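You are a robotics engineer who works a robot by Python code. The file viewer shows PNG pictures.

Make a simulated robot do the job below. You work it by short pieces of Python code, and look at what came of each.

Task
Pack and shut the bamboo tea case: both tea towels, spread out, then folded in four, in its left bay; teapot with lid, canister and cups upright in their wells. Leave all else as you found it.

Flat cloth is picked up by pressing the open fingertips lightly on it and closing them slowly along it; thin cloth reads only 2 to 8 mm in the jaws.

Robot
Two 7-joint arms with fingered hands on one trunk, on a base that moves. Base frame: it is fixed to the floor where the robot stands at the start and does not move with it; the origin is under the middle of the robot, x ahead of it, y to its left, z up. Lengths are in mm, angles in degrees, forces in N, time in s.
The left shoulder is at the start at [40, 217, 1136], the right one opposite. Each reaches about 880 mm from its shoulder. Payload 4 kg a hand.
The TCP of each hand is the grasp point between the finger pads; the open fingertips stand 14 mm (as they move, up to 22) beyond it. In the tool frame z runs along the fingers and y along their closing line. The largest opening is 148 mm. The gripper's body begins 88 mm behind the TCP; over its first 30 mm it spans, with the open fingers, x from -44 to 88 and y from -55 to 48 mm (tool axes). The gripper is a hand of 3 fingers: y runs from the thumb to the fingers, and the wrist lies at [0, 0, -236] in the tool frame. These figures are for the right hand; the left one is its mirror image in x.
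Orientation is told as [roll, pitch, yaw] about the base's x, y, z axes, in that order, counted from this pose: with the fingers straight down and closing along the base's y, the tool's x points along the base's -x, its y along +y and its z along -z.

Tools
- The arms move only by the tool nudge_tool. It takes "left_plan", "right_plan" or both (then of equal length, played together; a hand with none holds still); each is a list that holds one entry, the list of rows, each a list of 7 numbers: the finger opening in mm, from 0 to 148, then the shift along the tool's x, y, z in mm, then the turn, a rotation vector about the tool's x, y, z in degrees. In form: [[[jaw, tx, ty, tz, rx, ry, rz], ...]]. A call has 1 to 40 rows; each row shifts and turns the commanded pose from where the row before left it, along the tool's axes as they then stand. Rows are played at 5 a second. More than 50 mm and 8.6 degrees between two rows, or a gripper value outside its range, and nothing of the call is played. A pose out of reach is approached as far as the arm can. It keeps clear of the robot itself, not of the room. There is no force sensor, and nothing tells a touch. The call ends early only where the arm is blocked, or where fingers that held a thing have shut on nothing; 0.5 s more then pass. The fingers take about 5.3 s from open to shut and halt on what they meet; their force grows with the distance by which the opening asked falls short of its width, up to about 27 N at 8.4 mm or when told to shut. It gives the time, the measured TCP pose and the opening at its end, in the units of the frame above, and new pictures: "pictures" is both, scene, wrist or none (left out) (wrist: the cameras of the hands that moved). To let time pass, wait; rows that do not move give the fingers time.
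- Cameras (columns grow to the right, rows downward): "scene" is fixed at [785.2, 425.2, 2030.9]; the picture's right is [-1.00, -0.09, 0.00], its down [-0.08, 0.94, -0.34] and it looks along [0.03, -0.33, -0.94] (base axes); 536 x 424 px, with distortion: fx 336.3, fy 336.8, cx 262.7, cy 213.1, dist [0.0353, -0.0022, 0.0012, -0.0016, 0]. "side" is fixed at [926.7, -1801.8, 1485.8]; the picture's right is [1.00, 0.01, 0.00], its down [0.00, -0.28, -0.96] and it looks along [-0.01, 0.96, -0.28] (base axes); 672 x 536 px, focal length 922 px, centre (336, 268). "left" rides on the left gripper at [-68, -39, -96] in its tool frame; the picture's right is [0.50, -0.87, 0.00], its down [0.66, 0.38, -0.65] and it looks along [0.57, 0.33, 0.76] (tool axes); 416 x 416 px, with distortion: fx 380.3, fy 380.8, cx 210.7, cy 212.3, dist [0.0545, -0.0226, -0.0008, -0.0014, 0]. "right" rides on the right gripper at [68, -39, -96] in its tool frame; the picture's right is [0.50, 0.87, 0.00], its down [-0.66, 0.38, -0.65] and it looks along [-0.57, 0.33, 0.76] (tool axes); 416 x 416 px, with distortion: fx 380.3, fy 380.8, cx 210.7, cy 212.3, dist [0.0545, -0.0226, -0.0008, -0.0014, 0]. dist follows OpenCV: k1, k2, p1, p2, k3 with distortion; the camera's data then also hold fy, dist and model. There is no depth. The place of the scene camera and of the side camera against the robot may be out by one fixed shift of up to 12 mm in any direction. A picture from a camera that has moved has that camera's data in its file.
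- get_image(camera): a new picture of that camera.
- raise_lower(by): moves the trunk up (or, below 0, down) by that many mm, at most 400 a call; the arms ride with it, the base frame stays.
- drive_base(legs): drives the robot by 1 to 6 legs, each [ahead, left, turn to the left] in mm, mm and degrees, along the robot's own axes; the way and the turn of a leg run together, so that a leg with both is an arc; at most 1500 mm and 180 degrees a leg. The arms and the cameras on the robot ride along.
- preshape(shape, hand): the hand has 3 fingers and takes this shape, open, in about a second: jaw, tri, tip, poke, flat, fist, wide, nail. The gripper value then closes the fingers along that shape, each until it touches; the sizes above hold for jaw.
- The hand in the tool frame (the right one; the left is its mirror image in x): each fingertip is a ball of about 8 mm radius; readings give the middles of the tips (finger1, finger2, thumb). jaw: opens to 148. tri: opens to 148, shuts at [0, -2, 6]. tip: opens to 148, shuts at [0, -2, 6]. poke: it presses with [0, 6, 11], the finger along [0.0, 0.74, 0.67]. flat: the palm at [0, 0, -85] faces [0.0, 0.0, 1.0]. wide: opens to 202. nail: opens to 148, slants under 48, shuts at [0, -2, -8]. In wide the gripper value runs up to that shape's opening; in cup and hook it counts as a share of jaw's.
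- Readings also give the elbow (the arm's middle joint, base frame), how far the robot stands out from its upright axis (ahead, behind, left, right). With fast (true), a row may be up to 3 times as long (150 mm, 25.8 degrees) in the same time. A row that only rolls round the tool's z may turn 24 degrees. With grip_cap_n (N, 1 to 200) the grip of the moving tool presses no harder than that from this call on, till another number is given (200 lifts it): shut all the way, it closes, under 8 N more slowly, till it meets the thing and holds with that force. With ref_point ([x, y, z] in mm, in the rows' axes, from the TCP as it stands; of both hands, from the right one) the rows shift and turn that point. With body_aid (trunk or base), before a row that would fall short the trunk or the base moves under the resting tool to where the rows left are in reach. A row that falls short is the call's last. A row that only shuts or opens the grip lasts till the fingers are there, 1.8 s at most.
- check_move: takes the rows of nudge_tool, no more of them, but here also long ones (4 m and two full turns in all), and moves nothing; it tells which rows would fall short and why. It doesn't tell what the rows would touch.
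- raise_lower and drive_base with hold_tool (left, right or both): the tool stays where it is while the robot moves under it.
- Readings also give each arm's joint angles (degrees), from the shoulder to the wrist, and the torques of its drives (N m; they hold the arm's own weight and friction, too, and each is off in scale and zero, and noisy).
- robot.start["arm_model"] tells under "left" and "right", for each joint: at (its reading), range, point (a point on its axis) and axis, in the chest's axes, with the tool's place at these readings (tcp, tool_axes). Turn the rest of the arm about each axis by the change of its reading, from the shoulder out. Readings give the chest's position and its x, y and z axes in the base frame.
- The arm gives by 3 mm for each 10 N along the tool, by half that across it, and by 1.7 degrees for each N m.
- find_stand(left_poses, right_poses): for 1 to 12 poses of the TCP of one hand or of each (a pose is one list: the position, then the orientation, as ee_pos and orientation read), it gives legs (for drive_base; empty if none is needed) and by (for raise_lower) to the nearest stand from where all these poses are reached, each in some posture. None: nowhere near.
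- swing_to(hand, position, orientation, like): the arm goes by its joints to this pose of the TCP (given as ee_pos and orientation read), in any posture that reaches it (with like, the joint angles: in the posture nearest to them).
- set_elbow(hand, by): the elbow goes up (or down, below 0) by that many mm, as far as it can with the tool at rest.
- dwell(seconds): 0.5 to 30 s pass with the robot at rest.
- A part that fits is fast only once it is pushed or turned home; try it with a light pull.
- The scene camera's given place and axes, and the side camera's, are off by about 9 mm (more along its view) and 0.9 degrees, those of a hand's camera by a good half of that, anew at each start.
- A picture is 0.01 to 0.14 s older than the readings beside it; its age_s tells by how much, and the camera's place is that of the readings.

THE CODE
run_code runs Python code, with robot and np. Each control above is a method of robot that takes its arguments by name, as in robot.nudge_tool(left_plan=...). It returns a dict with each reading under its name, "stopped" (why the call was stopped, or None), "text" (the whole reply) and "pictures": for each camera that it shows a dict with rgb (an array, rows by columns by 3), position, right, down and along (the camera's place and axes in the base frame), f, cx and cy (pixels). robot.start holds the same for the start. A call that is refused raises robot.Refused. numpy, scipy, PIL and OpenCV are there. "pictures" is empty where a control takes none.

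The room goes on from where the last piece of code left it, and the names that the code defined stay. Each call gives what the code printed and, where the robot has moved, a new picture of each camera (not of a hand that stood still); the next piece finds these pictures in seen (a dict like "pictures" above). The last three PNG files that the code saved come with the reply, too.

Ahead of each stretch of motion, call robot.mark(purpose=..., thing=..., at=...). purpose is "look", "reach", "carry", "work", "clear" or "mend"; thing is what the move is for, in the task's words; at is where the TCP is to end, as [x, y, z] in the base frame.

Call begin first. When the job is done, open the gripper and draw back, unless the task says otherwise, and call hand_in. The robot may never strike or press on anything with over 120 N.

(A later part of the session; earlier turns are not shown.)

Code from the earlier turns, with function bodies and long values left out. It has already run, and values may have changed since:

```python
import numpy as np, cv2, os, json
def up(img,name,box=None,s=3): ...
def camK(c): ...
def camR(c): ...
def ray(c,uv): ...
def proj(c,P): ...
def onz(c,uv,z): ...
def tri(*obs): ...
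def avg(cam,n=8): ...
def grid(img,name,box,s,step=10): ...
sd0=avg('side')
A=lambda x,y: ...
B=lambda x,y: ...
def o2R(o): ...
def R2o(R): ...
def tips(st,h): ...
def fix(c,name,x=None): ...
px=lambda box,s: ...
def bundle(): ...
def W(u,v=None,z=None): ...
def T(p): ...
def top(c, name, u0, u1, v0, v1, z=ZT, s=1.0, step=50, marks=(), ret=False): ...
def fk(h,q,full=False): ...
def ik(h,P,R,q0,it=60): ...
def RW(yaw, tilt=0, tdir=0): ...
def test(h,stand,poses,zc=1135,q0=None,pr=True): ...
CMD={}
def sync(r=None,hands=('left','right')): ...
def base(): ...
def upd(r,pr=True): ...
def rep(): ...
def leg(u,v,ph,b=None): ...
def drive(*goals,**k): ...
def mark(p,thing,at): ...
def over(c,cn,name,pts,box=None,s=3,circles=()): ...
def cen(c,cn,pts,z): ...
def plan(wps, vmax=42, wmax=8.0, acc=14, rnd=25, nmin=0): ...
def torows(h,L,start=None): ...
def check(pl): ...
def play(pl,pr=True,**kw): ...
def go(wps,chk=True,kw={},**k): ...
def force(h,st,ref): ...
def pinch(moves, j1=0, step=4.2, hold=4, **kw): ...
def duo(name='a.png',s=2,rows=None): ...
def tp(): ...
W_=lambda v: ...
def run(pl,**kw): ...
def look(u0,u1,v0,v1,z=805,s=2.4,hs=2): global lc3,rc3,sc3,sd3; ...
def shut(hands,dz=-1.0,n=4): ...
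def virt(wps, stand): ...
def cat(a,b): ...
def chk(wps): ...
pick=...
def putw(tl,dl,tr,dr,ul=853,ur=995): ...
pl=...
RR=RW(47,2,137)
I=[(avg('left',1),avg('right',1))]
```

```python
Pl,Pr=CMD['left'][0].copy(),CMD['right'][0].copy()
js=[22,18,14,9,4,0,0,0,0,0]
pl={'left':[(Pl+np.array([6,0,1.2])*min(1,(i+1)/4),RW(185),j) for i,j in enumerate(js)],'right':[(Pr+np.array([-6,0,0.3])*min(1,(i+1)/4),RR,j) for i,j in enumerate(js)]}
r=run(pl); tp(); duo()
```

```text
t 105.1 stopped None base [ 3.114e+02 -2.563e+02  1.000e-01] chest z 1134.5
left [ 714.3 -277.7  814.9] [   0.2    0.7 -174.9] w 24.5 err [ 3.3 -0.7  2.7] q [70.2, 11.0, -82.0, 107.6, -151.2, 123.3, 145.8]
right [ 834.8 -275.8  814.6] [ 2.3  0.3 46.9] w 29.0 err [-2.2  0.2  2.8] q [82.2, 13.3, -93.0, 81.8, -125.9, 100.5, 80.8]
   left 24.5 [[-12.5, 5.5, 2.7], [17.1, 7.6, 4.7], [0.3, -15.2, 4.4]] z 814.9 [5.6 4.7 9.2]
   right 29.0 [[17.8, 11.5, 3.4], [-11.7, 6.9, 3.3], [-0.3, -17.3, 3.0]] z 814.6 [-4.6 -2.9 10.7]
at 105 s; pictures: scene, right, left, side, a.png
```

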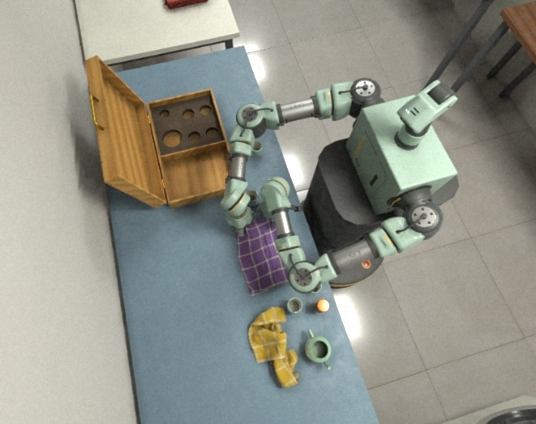

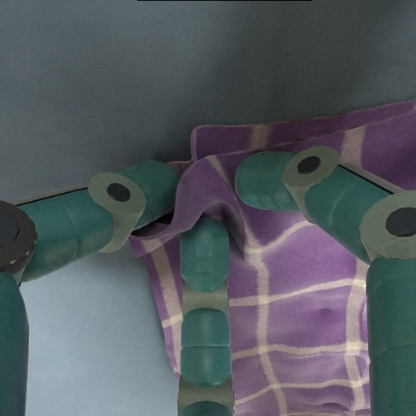

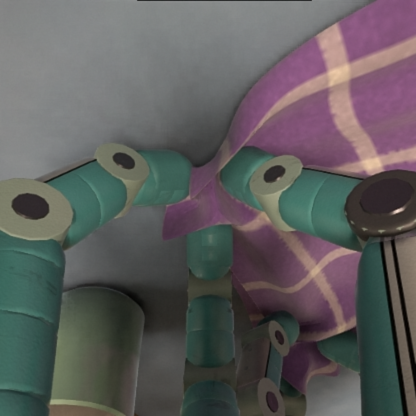

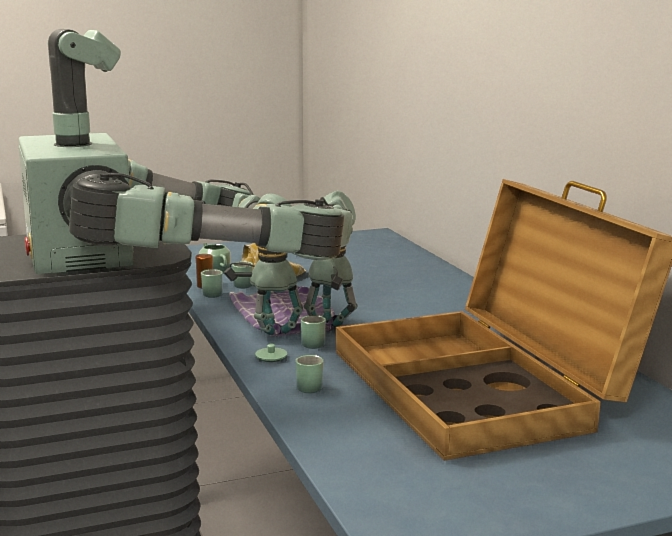

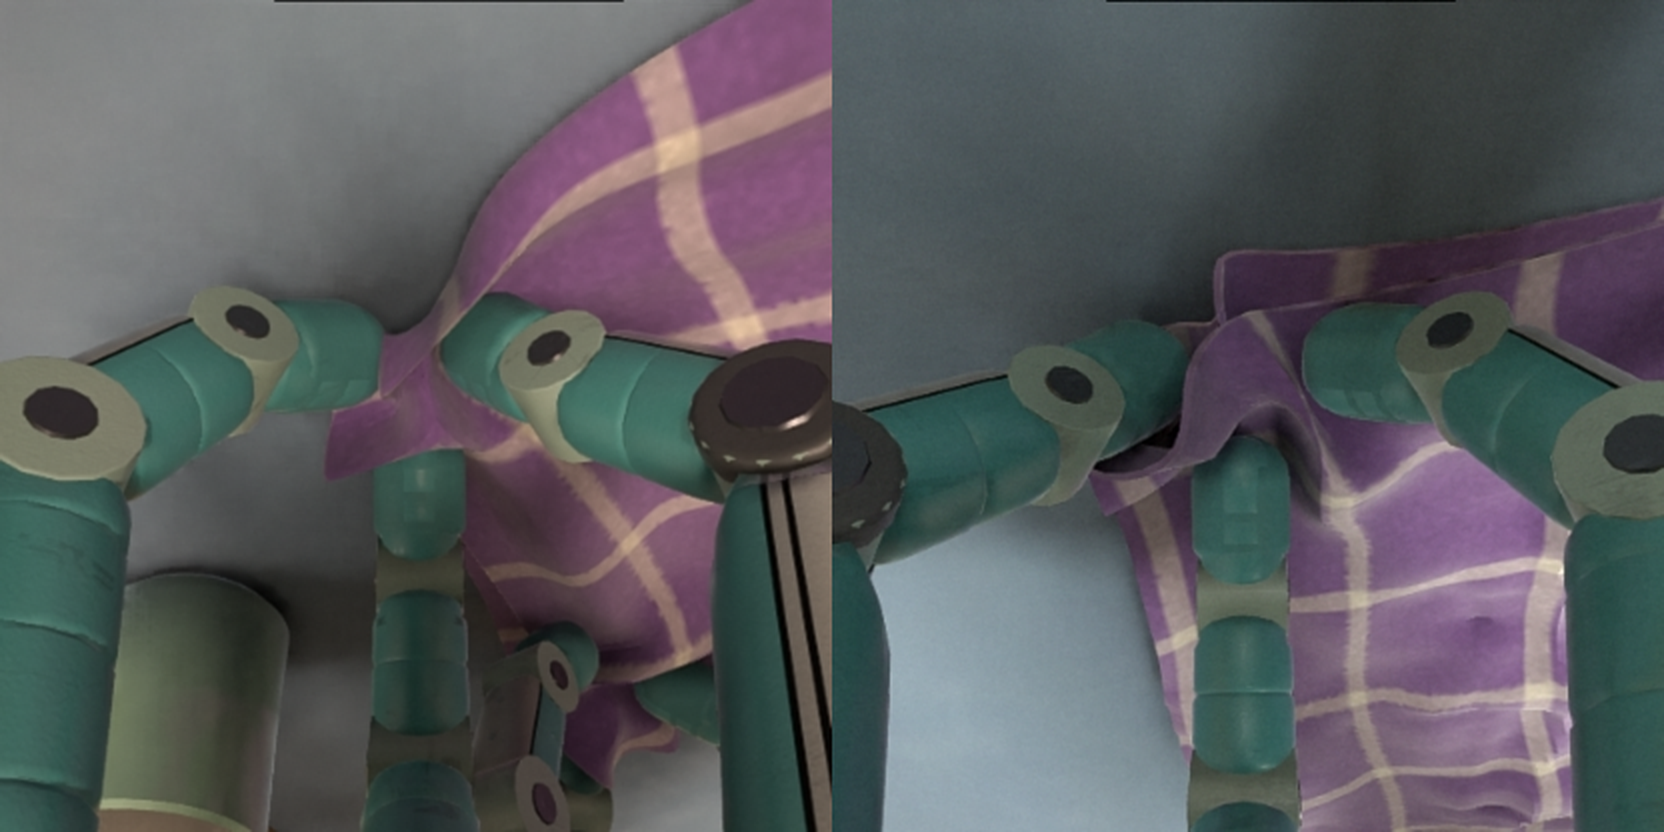

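```python
Pl,Pr=CMD['left'][0].copy(),CMD['right'][0].copy()
pl={'left':[(Pl+np.array([0,0,1.2])*min(1,(i+1)/4),RW(185),0) for i in range(7)],'right':[(Pr+np.array([0,0,0.8])*min(1,(i+1)/4),RR,0) for i in range(7)]}
r=run(pl,grip_cap_n=9); tp(); duo()
```

```text
t 107.1 stopped None base [ 3.114e+02 -2.563e+02  1.000e-01] chest z 1134.5
left [ 712.5 -277.   814.5] [   0.     0.2 -175. ] w 16.8 err [1.5 0.  1.1] q [70.2, 11.0, -82.1, 107.7, -150.9, 123.5, 145.9]
right [ 836.4 -275.7  814.2] [ 2.  -0.1 46.9] w 18.2 err [-0.6  0.3  1.6] q [82.2, 13.4, -93.0, 82.1, -126.2, 100.3, 81.2]
   left 16.8 [[-8.6, 4.3, 1.9], [10.3, 4.6, 3.0], [0.1, -10.8, 3.1]] z 814.5 [3.6 6.8 6.5]
   right 18.2 [[10.2, 6.7, 3.5], [-7.6, 4.7, 1.5], [-0.7, -12.5, 3.1]] z 814.2 [-1.1 -1.2  6.9]
at 107 s; pictures: scene, right, left, side, a.png
```

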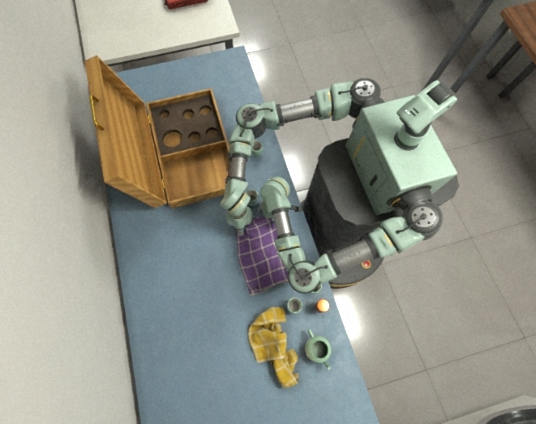

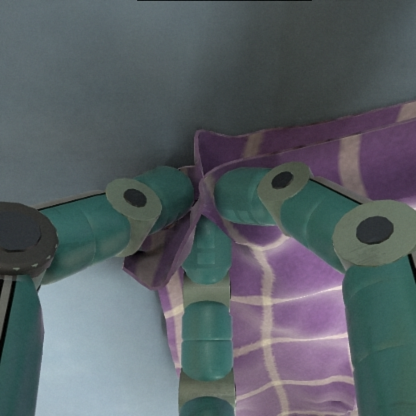

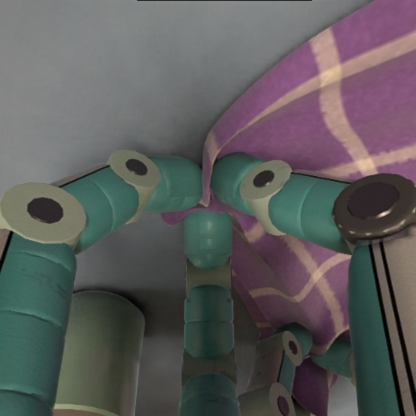

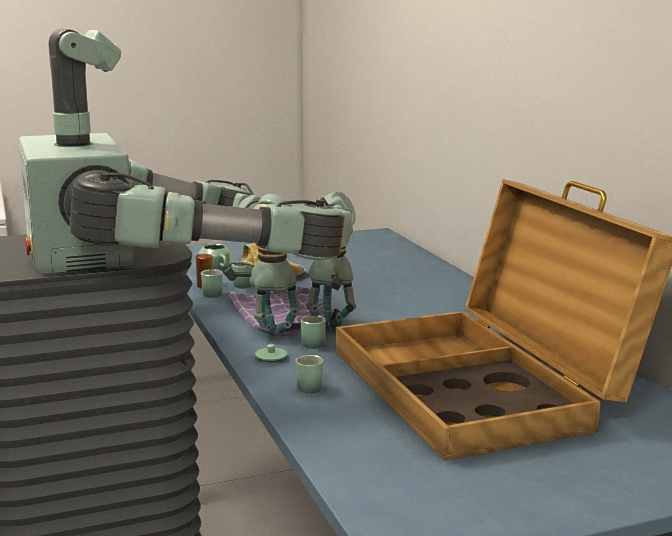

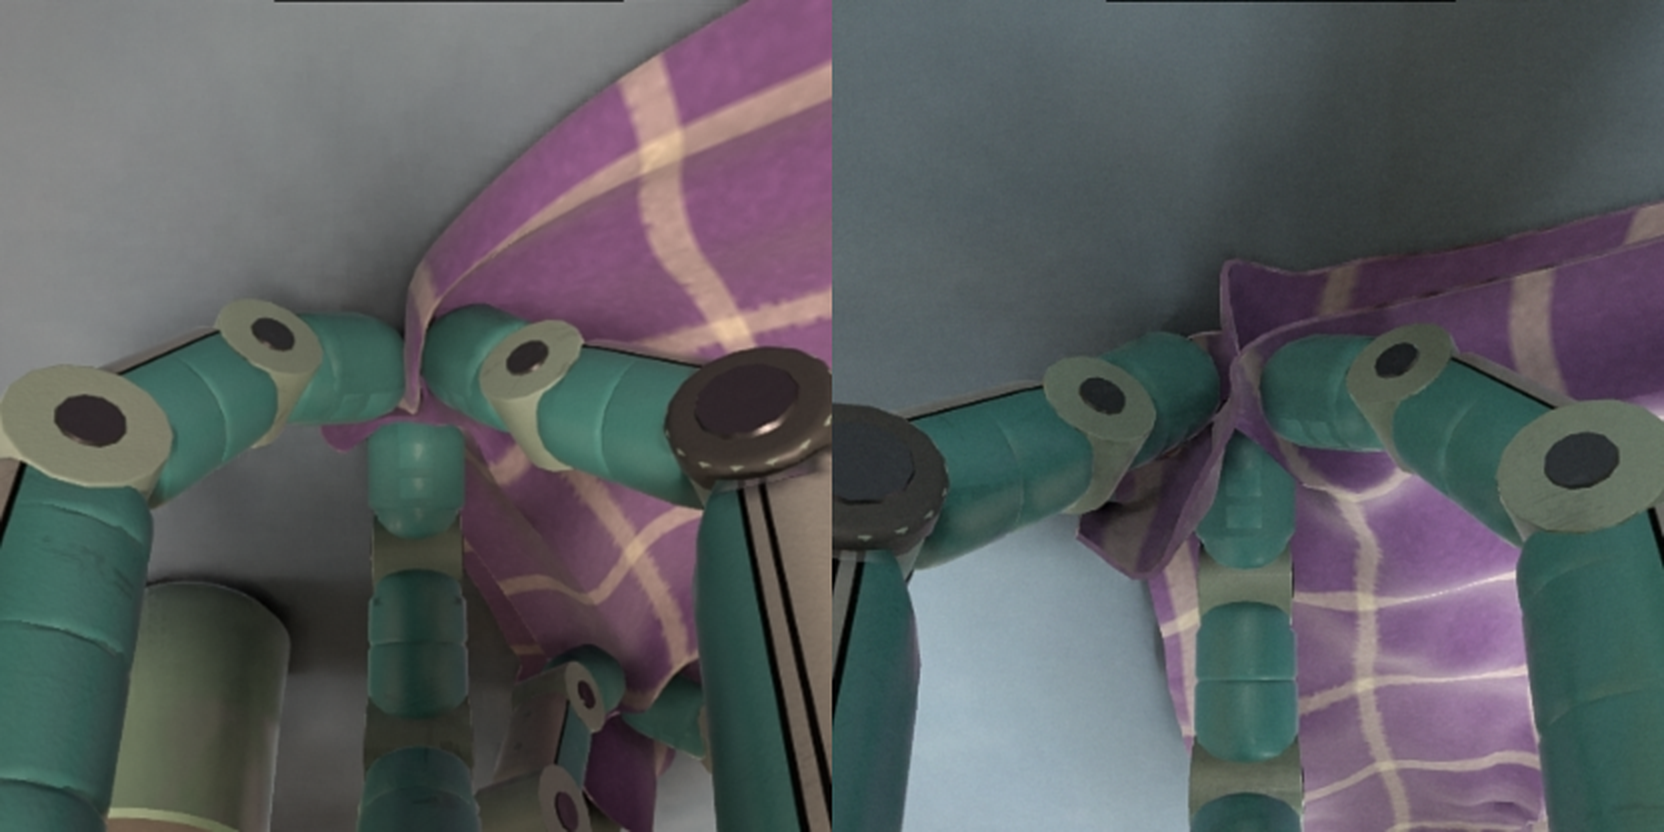

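```python
mark('carry','purple tea towel',(853,-578,835))
r=run(plan({'left':[((712,-277,830),RW(185)),((713,-255,890),RW(183,6,-40))],'right':[((836,-276,830),RR),((835,-255,890),RW(48,5,60))]},acc=4,vmax=14,rnd=8)); tp()
duo('a.png',2); up(avg('side',2)['rgb'],'b.png',(190,220,400,360),6)
```

```text
t 109.5 stopped None base [ 3.114e+02 -2.563e+02  1.000e-01] chest z 1135.5
left [ 714.4 -254.7  891.2] [   4.     4.7 -176.5] w 12.6 err [1.4 0.3 1.2] q [76.1, 15.7, -75.5, 117.9, -149.1, 128.7, 145.4]
right [ 834.1 -254.7  889. ] [ 0.9 -5.  47.9] w 14.0 err [-0.9  0.3 -1. ] q [87.6, 14.0, -88.1, 88.6, -126.9, 104.4, 83.8]
   left 12.6 [[-6.9, 5.1, 2.3], [10.5, 4.0, 3.4], [-0.4, -10.0, 4.4]] z 891.2 [-0.1  3.5  2.9]
   right 14.0 [[9.1, 7.3, 3.2], [-7.0, 4.0, 2.3], [0.3, -11.5, 4.0]] z 889.0 [ 0.   0.  -0.1]
at 109 s; pictures: scene, right, left, side, a.png, b.png
```

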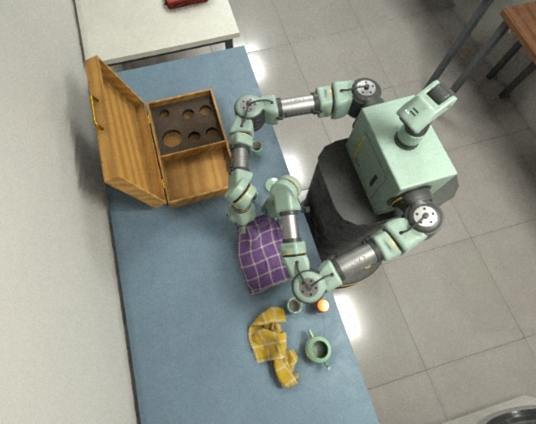

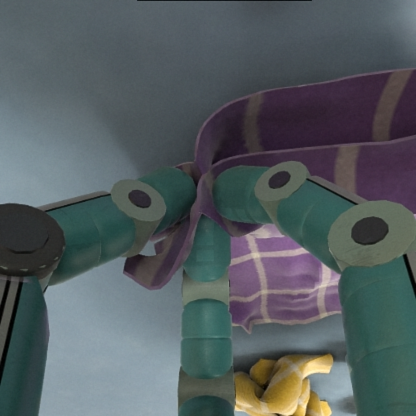

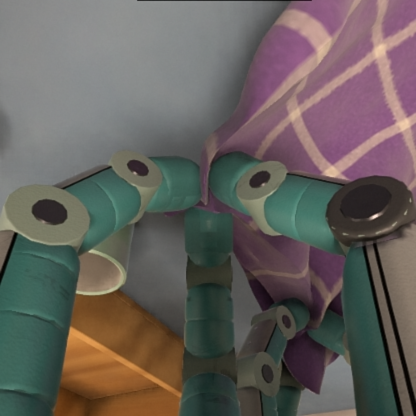

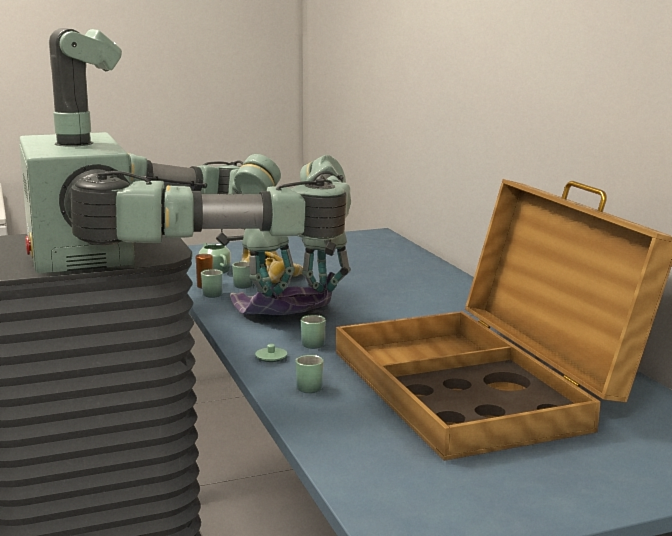

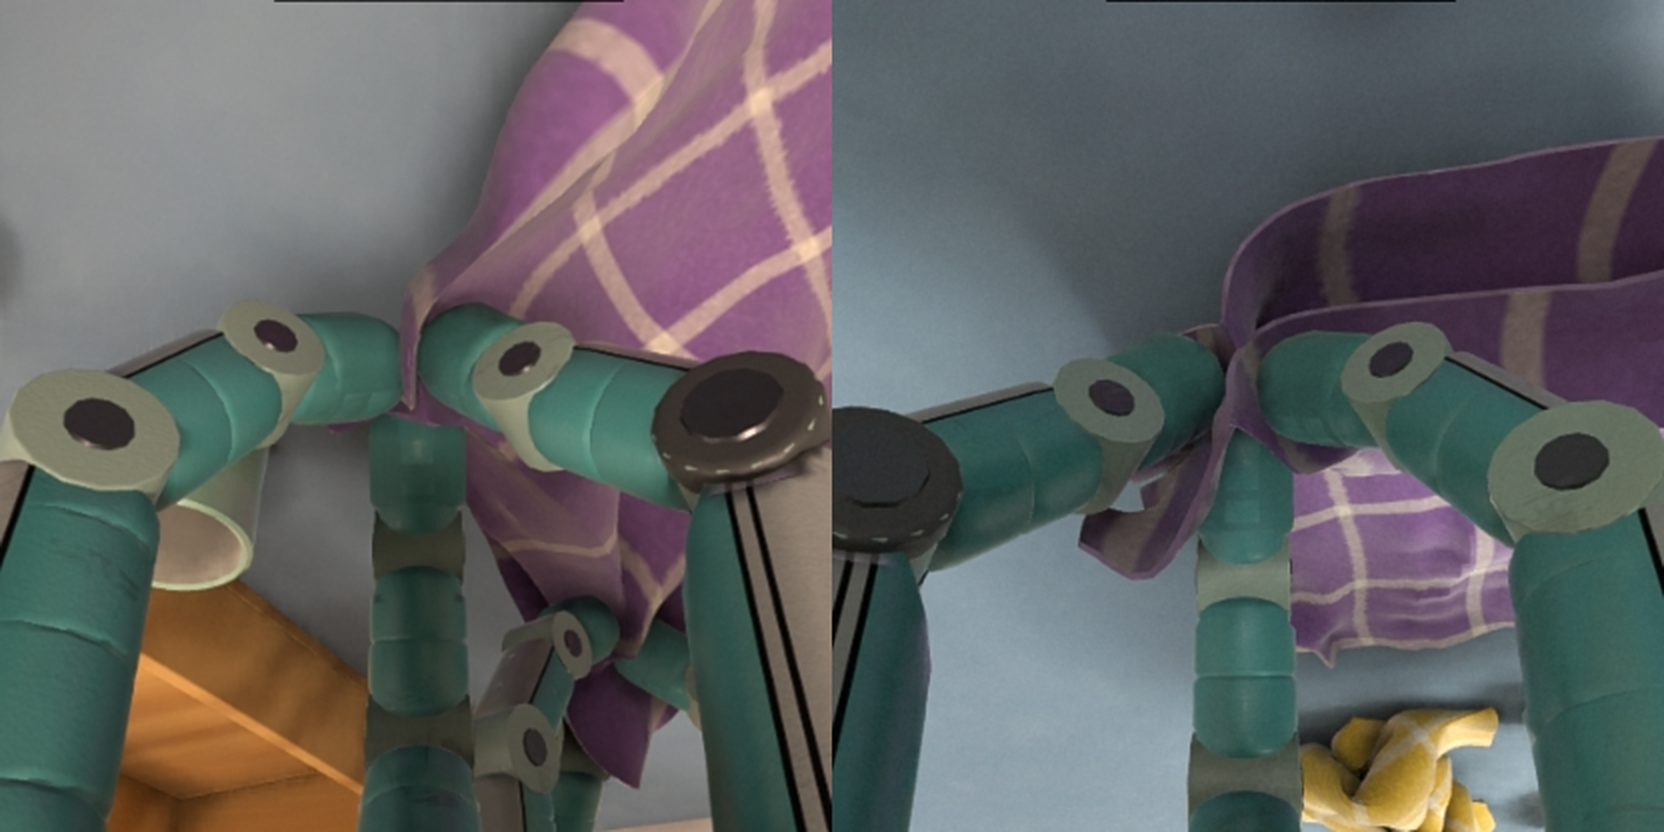

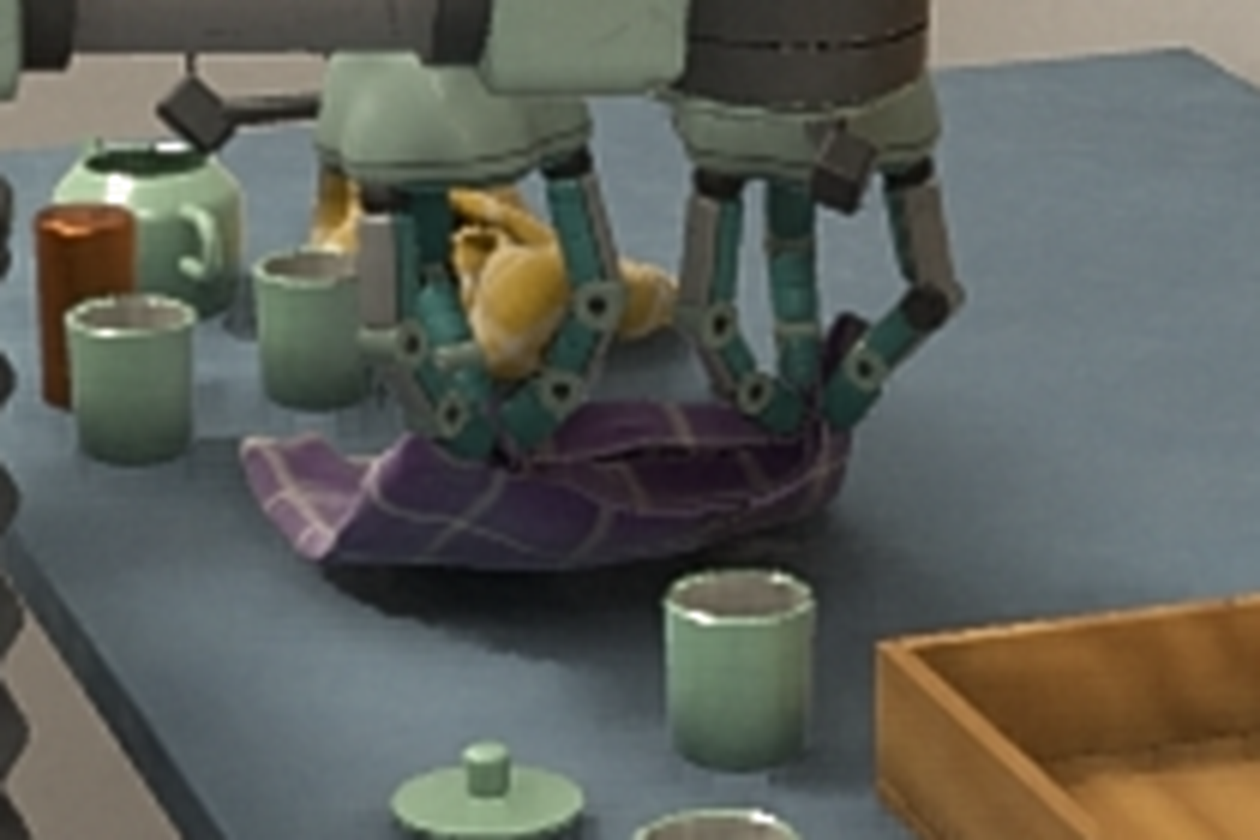

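```python
pl=plan({'left':[((730,-195,990),RW(180,14,-45)),((770,-200,1110),RW(177,22,-45)),((815,-300,1165),RW(175,24,-45)),((830,-350,1170),RW(175,24,-45))],
         'right':[((851,-195,990),RW(51,12,45)),((891,-200,1110),RW(54,19,38)),((937,-300,1165),RW(55,22,35)),((952,-350,1170),RW(55,22,35))]},acc=5,vmax=25,rnd=30)
r=run(pl); tp()
duo('a.png',1.6); up(avg('side',2)['rgb'],'b.png',(230,100,470,380),3.6)
```

```text
t 114.2 stopped None base [ 3.114e+02 -2.563e+02  1.000e-01] chest z 1135.6
left [ 831.6 -350.2 1170.7] [ 16.1  18.1 177.9] w 10.5 err [ 1.6 -0.2  0.7] q [106.0, 3.4, -63.8, 80.2, -135.0, 123.0, 121.4]
right [ 951.4 -351.9 1169.3] [ -7.7 -20.8  56.1] w 14.0 err [-0.6 -1.9 -0.7] q [113.6, 19.7, -84.3, 62.6, -115.4, 109.6, 45.9]
   left 10.5 [[-6.5, 4.6, 4.8], [10.5, 4.0, 3.4], [0.3, -10.2, 5.1]] z 1170.7 [-3.3  3.2  0.9]
   right 14.0 [[9.1, 7.3, 3.2], [-7.0, 4.0, 2.3], [0.3, -11.5, 4.0]] z 1169.3 [-5.9 -1.8  0.5]
at 115 s; pictures: scene, right, left, side, a.png, b.png
```

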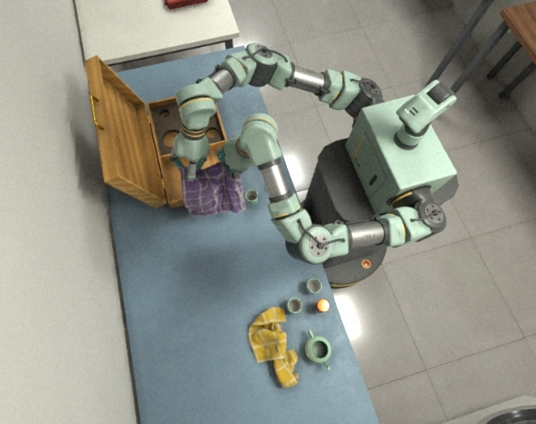

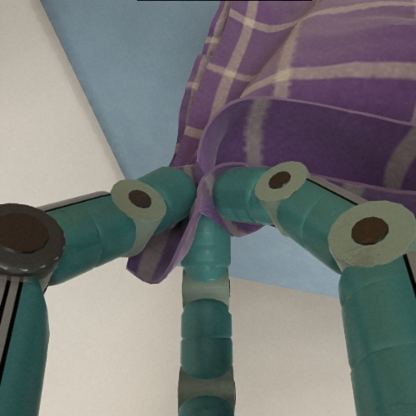

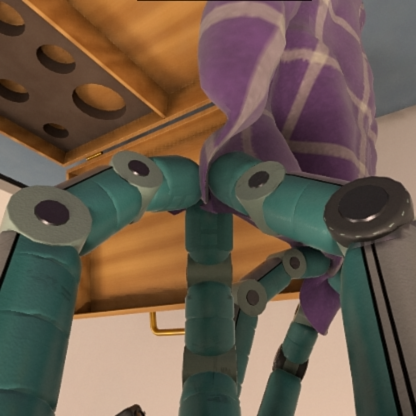

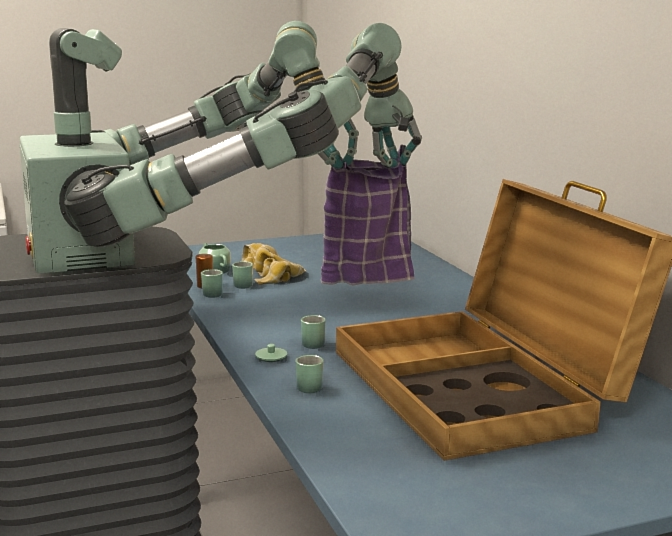

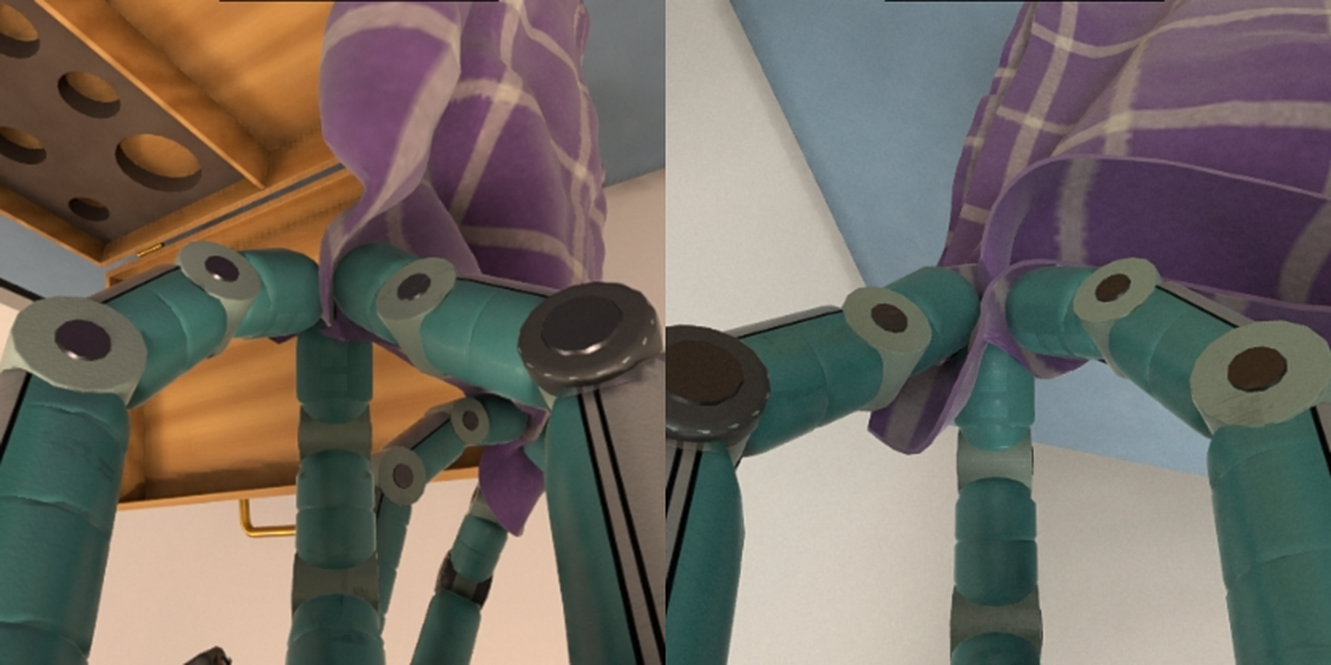

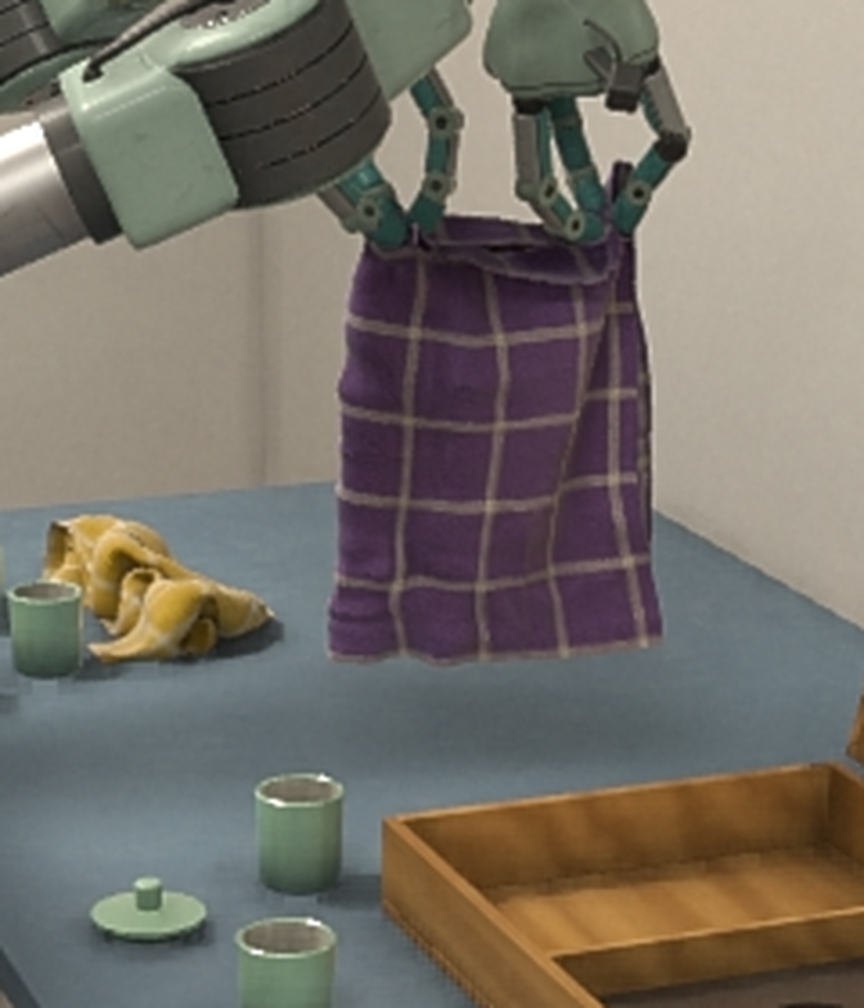

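```python
sc3=avg('scene',5); scf=fix(sc3,'scene'); sdf=fix(sd0,'side'); g=px((230,100),3.6)
def onv(c,uv,v):
    d=T(ray(c,uv)); o=T(c['position']); return o+d*(v-o[1])/d[1]
print(onv(sdf,g(328,657),-350).round(),onv(sdf,g(662,643),-350).round())
top(scf,'a.png',740,1040,-560,-280,z=912,s=2.5,step=20)
r=drive((345,-500,0))
```

```text
[ 791. -350.  925.] [ 997. -350.  911.]
t 118.0 stopped None base [ 3.449e+02 -5.032e+02 -2.000e-01] chest z 1135.6
left [ 863.2 -597.5 1170.8] [ 16.   18.3 177.6] w 10.5 err [0. 0. 0.] q [106.0, 3.5, -63.9, 80.4, -135.1, 123.0, 121.5]
right [ 983.  -599.7 1169.4] [ -7.7 -20.8  55.8] w 14.0 err [0. 0. 0.] q [113.6, 19.7, -84.3, 62.8, -115.4, 109.6, 46.0]
at 118 s; pictures: scene, right, left, side, a.png
```

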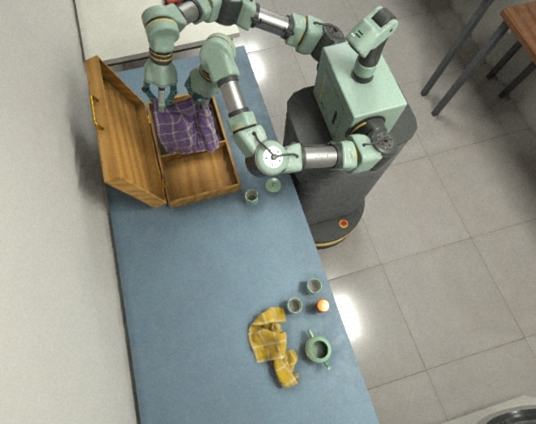

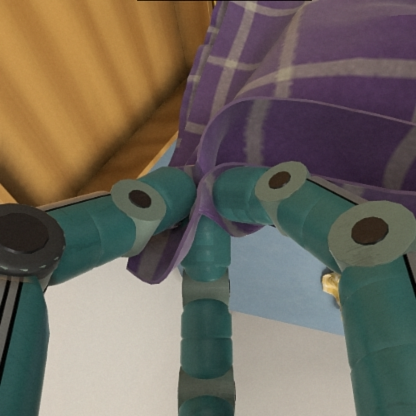

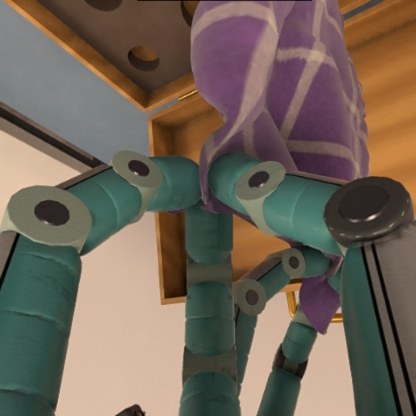

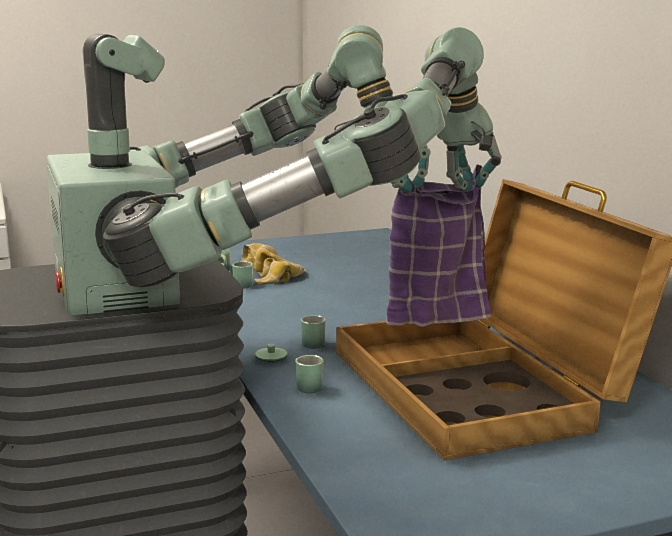

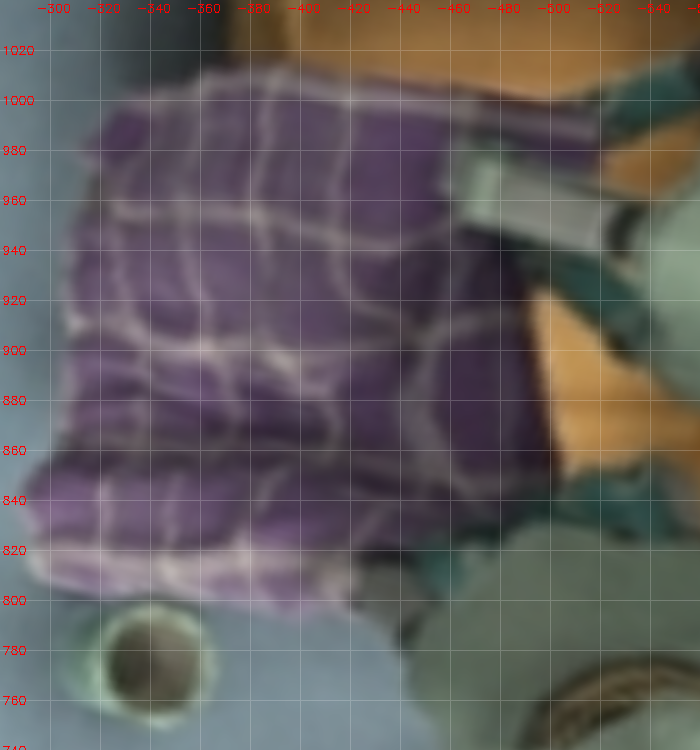

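```python
sc3=avg('scene',5); sd3=avg('side',3); scf=fix(sc3,'scene'); sdf=fix(sd3,'side')
grid(sc3['rgb'],'a.png',(140,85,240,175),9,10); grid(sd3['rgb'],'b.png',(370,170,510,350),6,10)
```

```text
at 121 s; pictures: a.png, b.png
```

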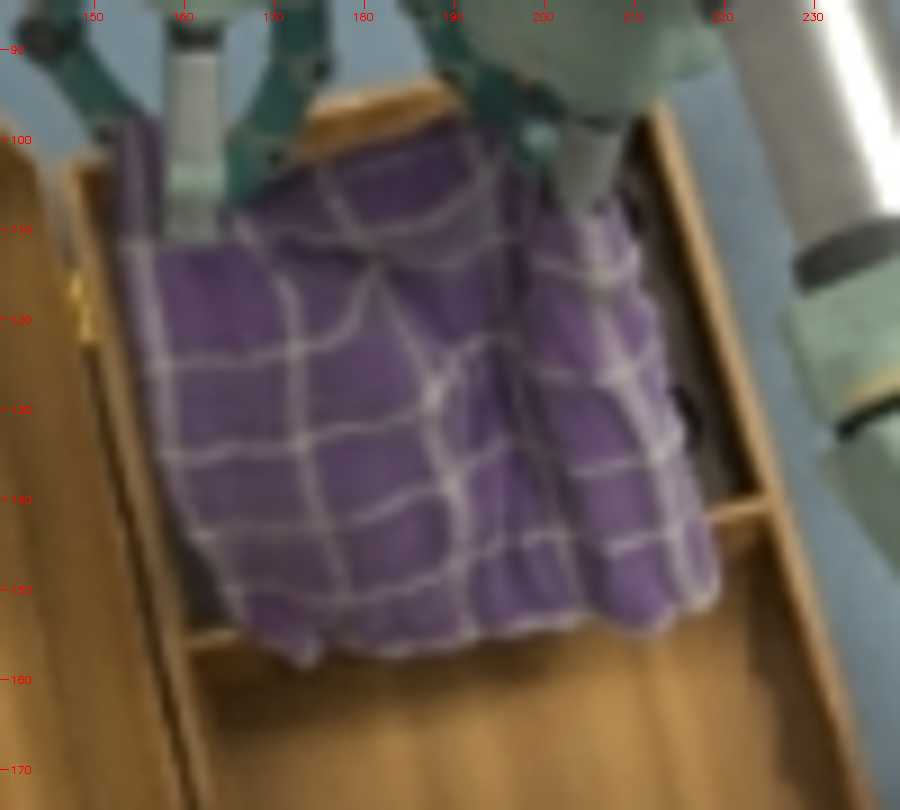

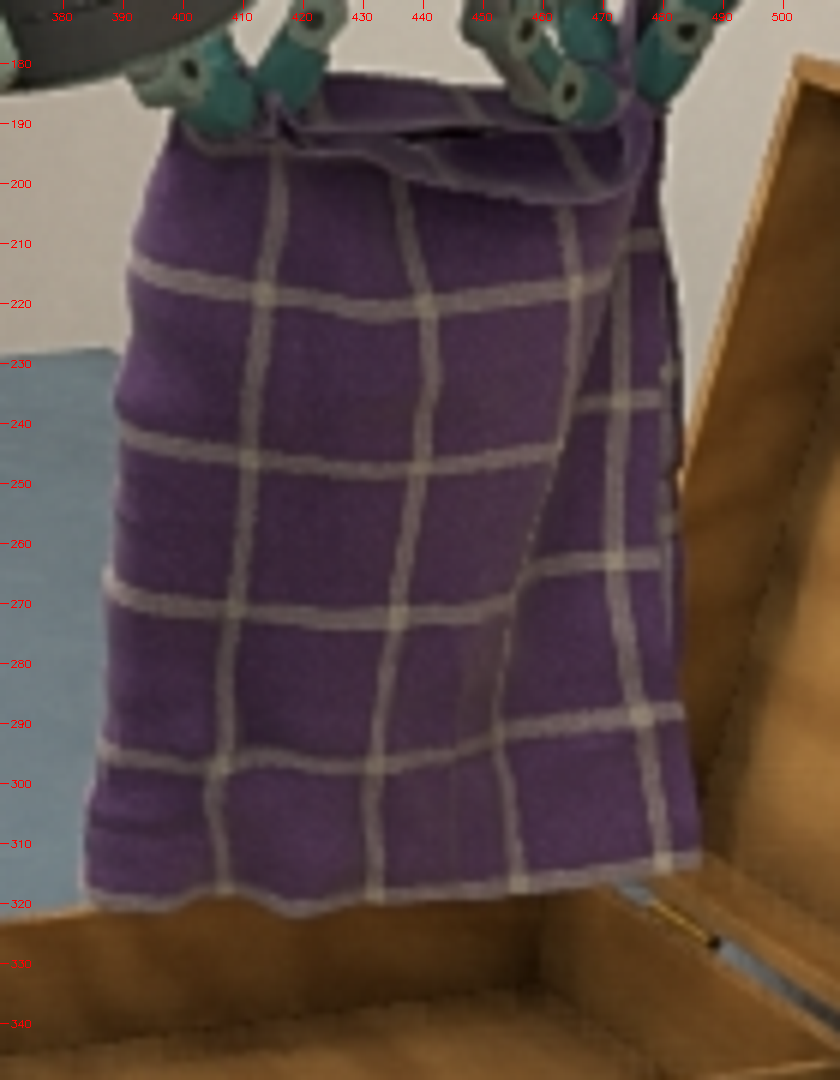

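```python
p,e=tri((scf,(218.7,150.8)),(sdf,(384,319.5))); print(T(p).round(),e)
print(T(onz(scf,[(173.5,158),(191,155),(166,154),(212,154)],p[2])).round())
for uv in[(486,313),(456,317),(432,319.5)]:
    print(T(onz(sdf,uv,p[2])).round())
ims=[robot.get_image(camera='side')['pictures']['side']['rgb'][170:350,370:510] for i in range(3)]
up(np.hstack(ims),'a.png',None,3)
```

```text
[ 842. -553.  907.] [array([0., 0.]), array([ 0.1, -0. ])]
[[1012. -570.  907.]
 [ 946. -564.  907.]
 [1035. -594.  907.]
 [ 869. -546.  907.]]
[1037. -585.  907.]
[ 973. -586.  907.]
[ 925. -583.  907.]
at 121 s; pictures: a.png
```

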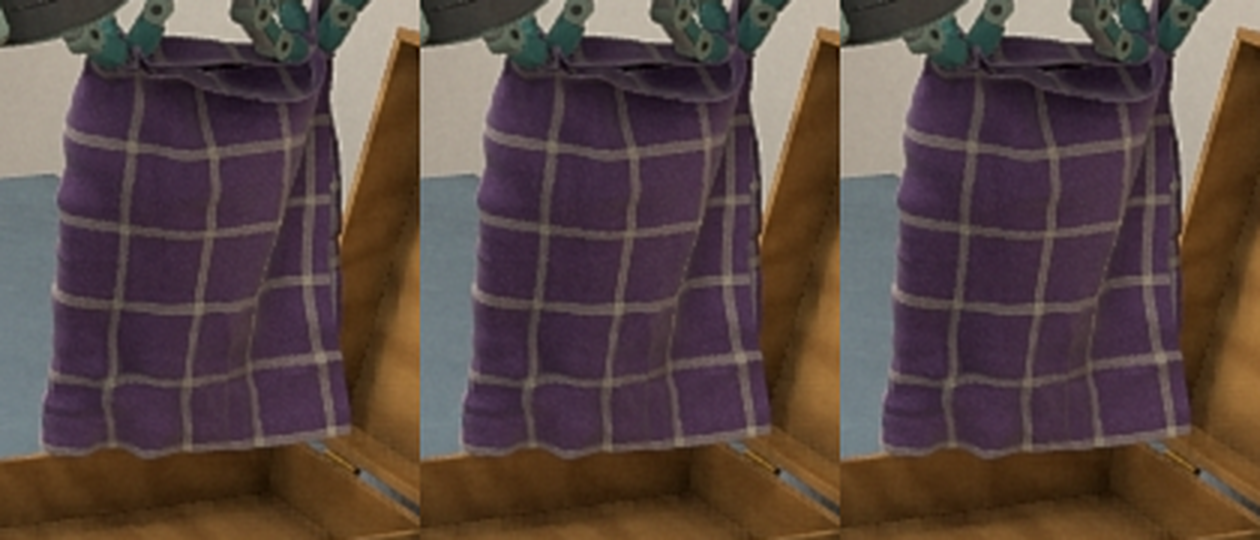

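```python
def both(L,ul=860,ur=981):
    return {'left':[((ul,v,z),RW(175,24*k,-45)) for v,z,k in L],'right':[((ur,v-2,z-1),RW(55,22*k,35)) for v,z,k in L]}
pl=plan(both([(-622,1115,1),(-622,1066,1),(-560,992,.95),(-468,922,.85)]),acc=4,vmax=16,rnd=10)
r=run(pl); tp()
look(780,1100,-680,-390,z=808)
up(sd3['rgb'],'c.png',(320,230,560,420),5)
```

```text
t 126.7 stopped None base [ 3.448e+02 -5.032e+02 -2.000e-01] chest z 1135.6
left [ 860.3 -467.5  922. ] [ 13.4  15.5 176.8] w 10.5 err [0.3 0.5 0. ] q [77.2, 26.2, -70.5, 109.1, -143.7, 109.0, 128.5]
right [ 980.7 -470.   921. ] [ -6.8 -17.5  56. ] w 14.0 err [-0.3  0.   0. ] q [89.5, 7.9, -86.7, 69.0, -127.0, 90.4, 69.9]
   left 10.5 [[-6.5, 4.6, 4.8], [10.5, 4.0, 3.4], [0.3, -10.2, 5.1]] z 922.0 [-1.3  3.1  2.4]
   right 14.0 [[9.1, 7.3, 3.2], [-7.0, 4.0, 2.3], [0.3, -11.5, 4.0]] z 921.0 [-1.2  0.6 -1.9]
at 127 s; pictures: scene, right, left, side, a.png, b.png, c.png
```

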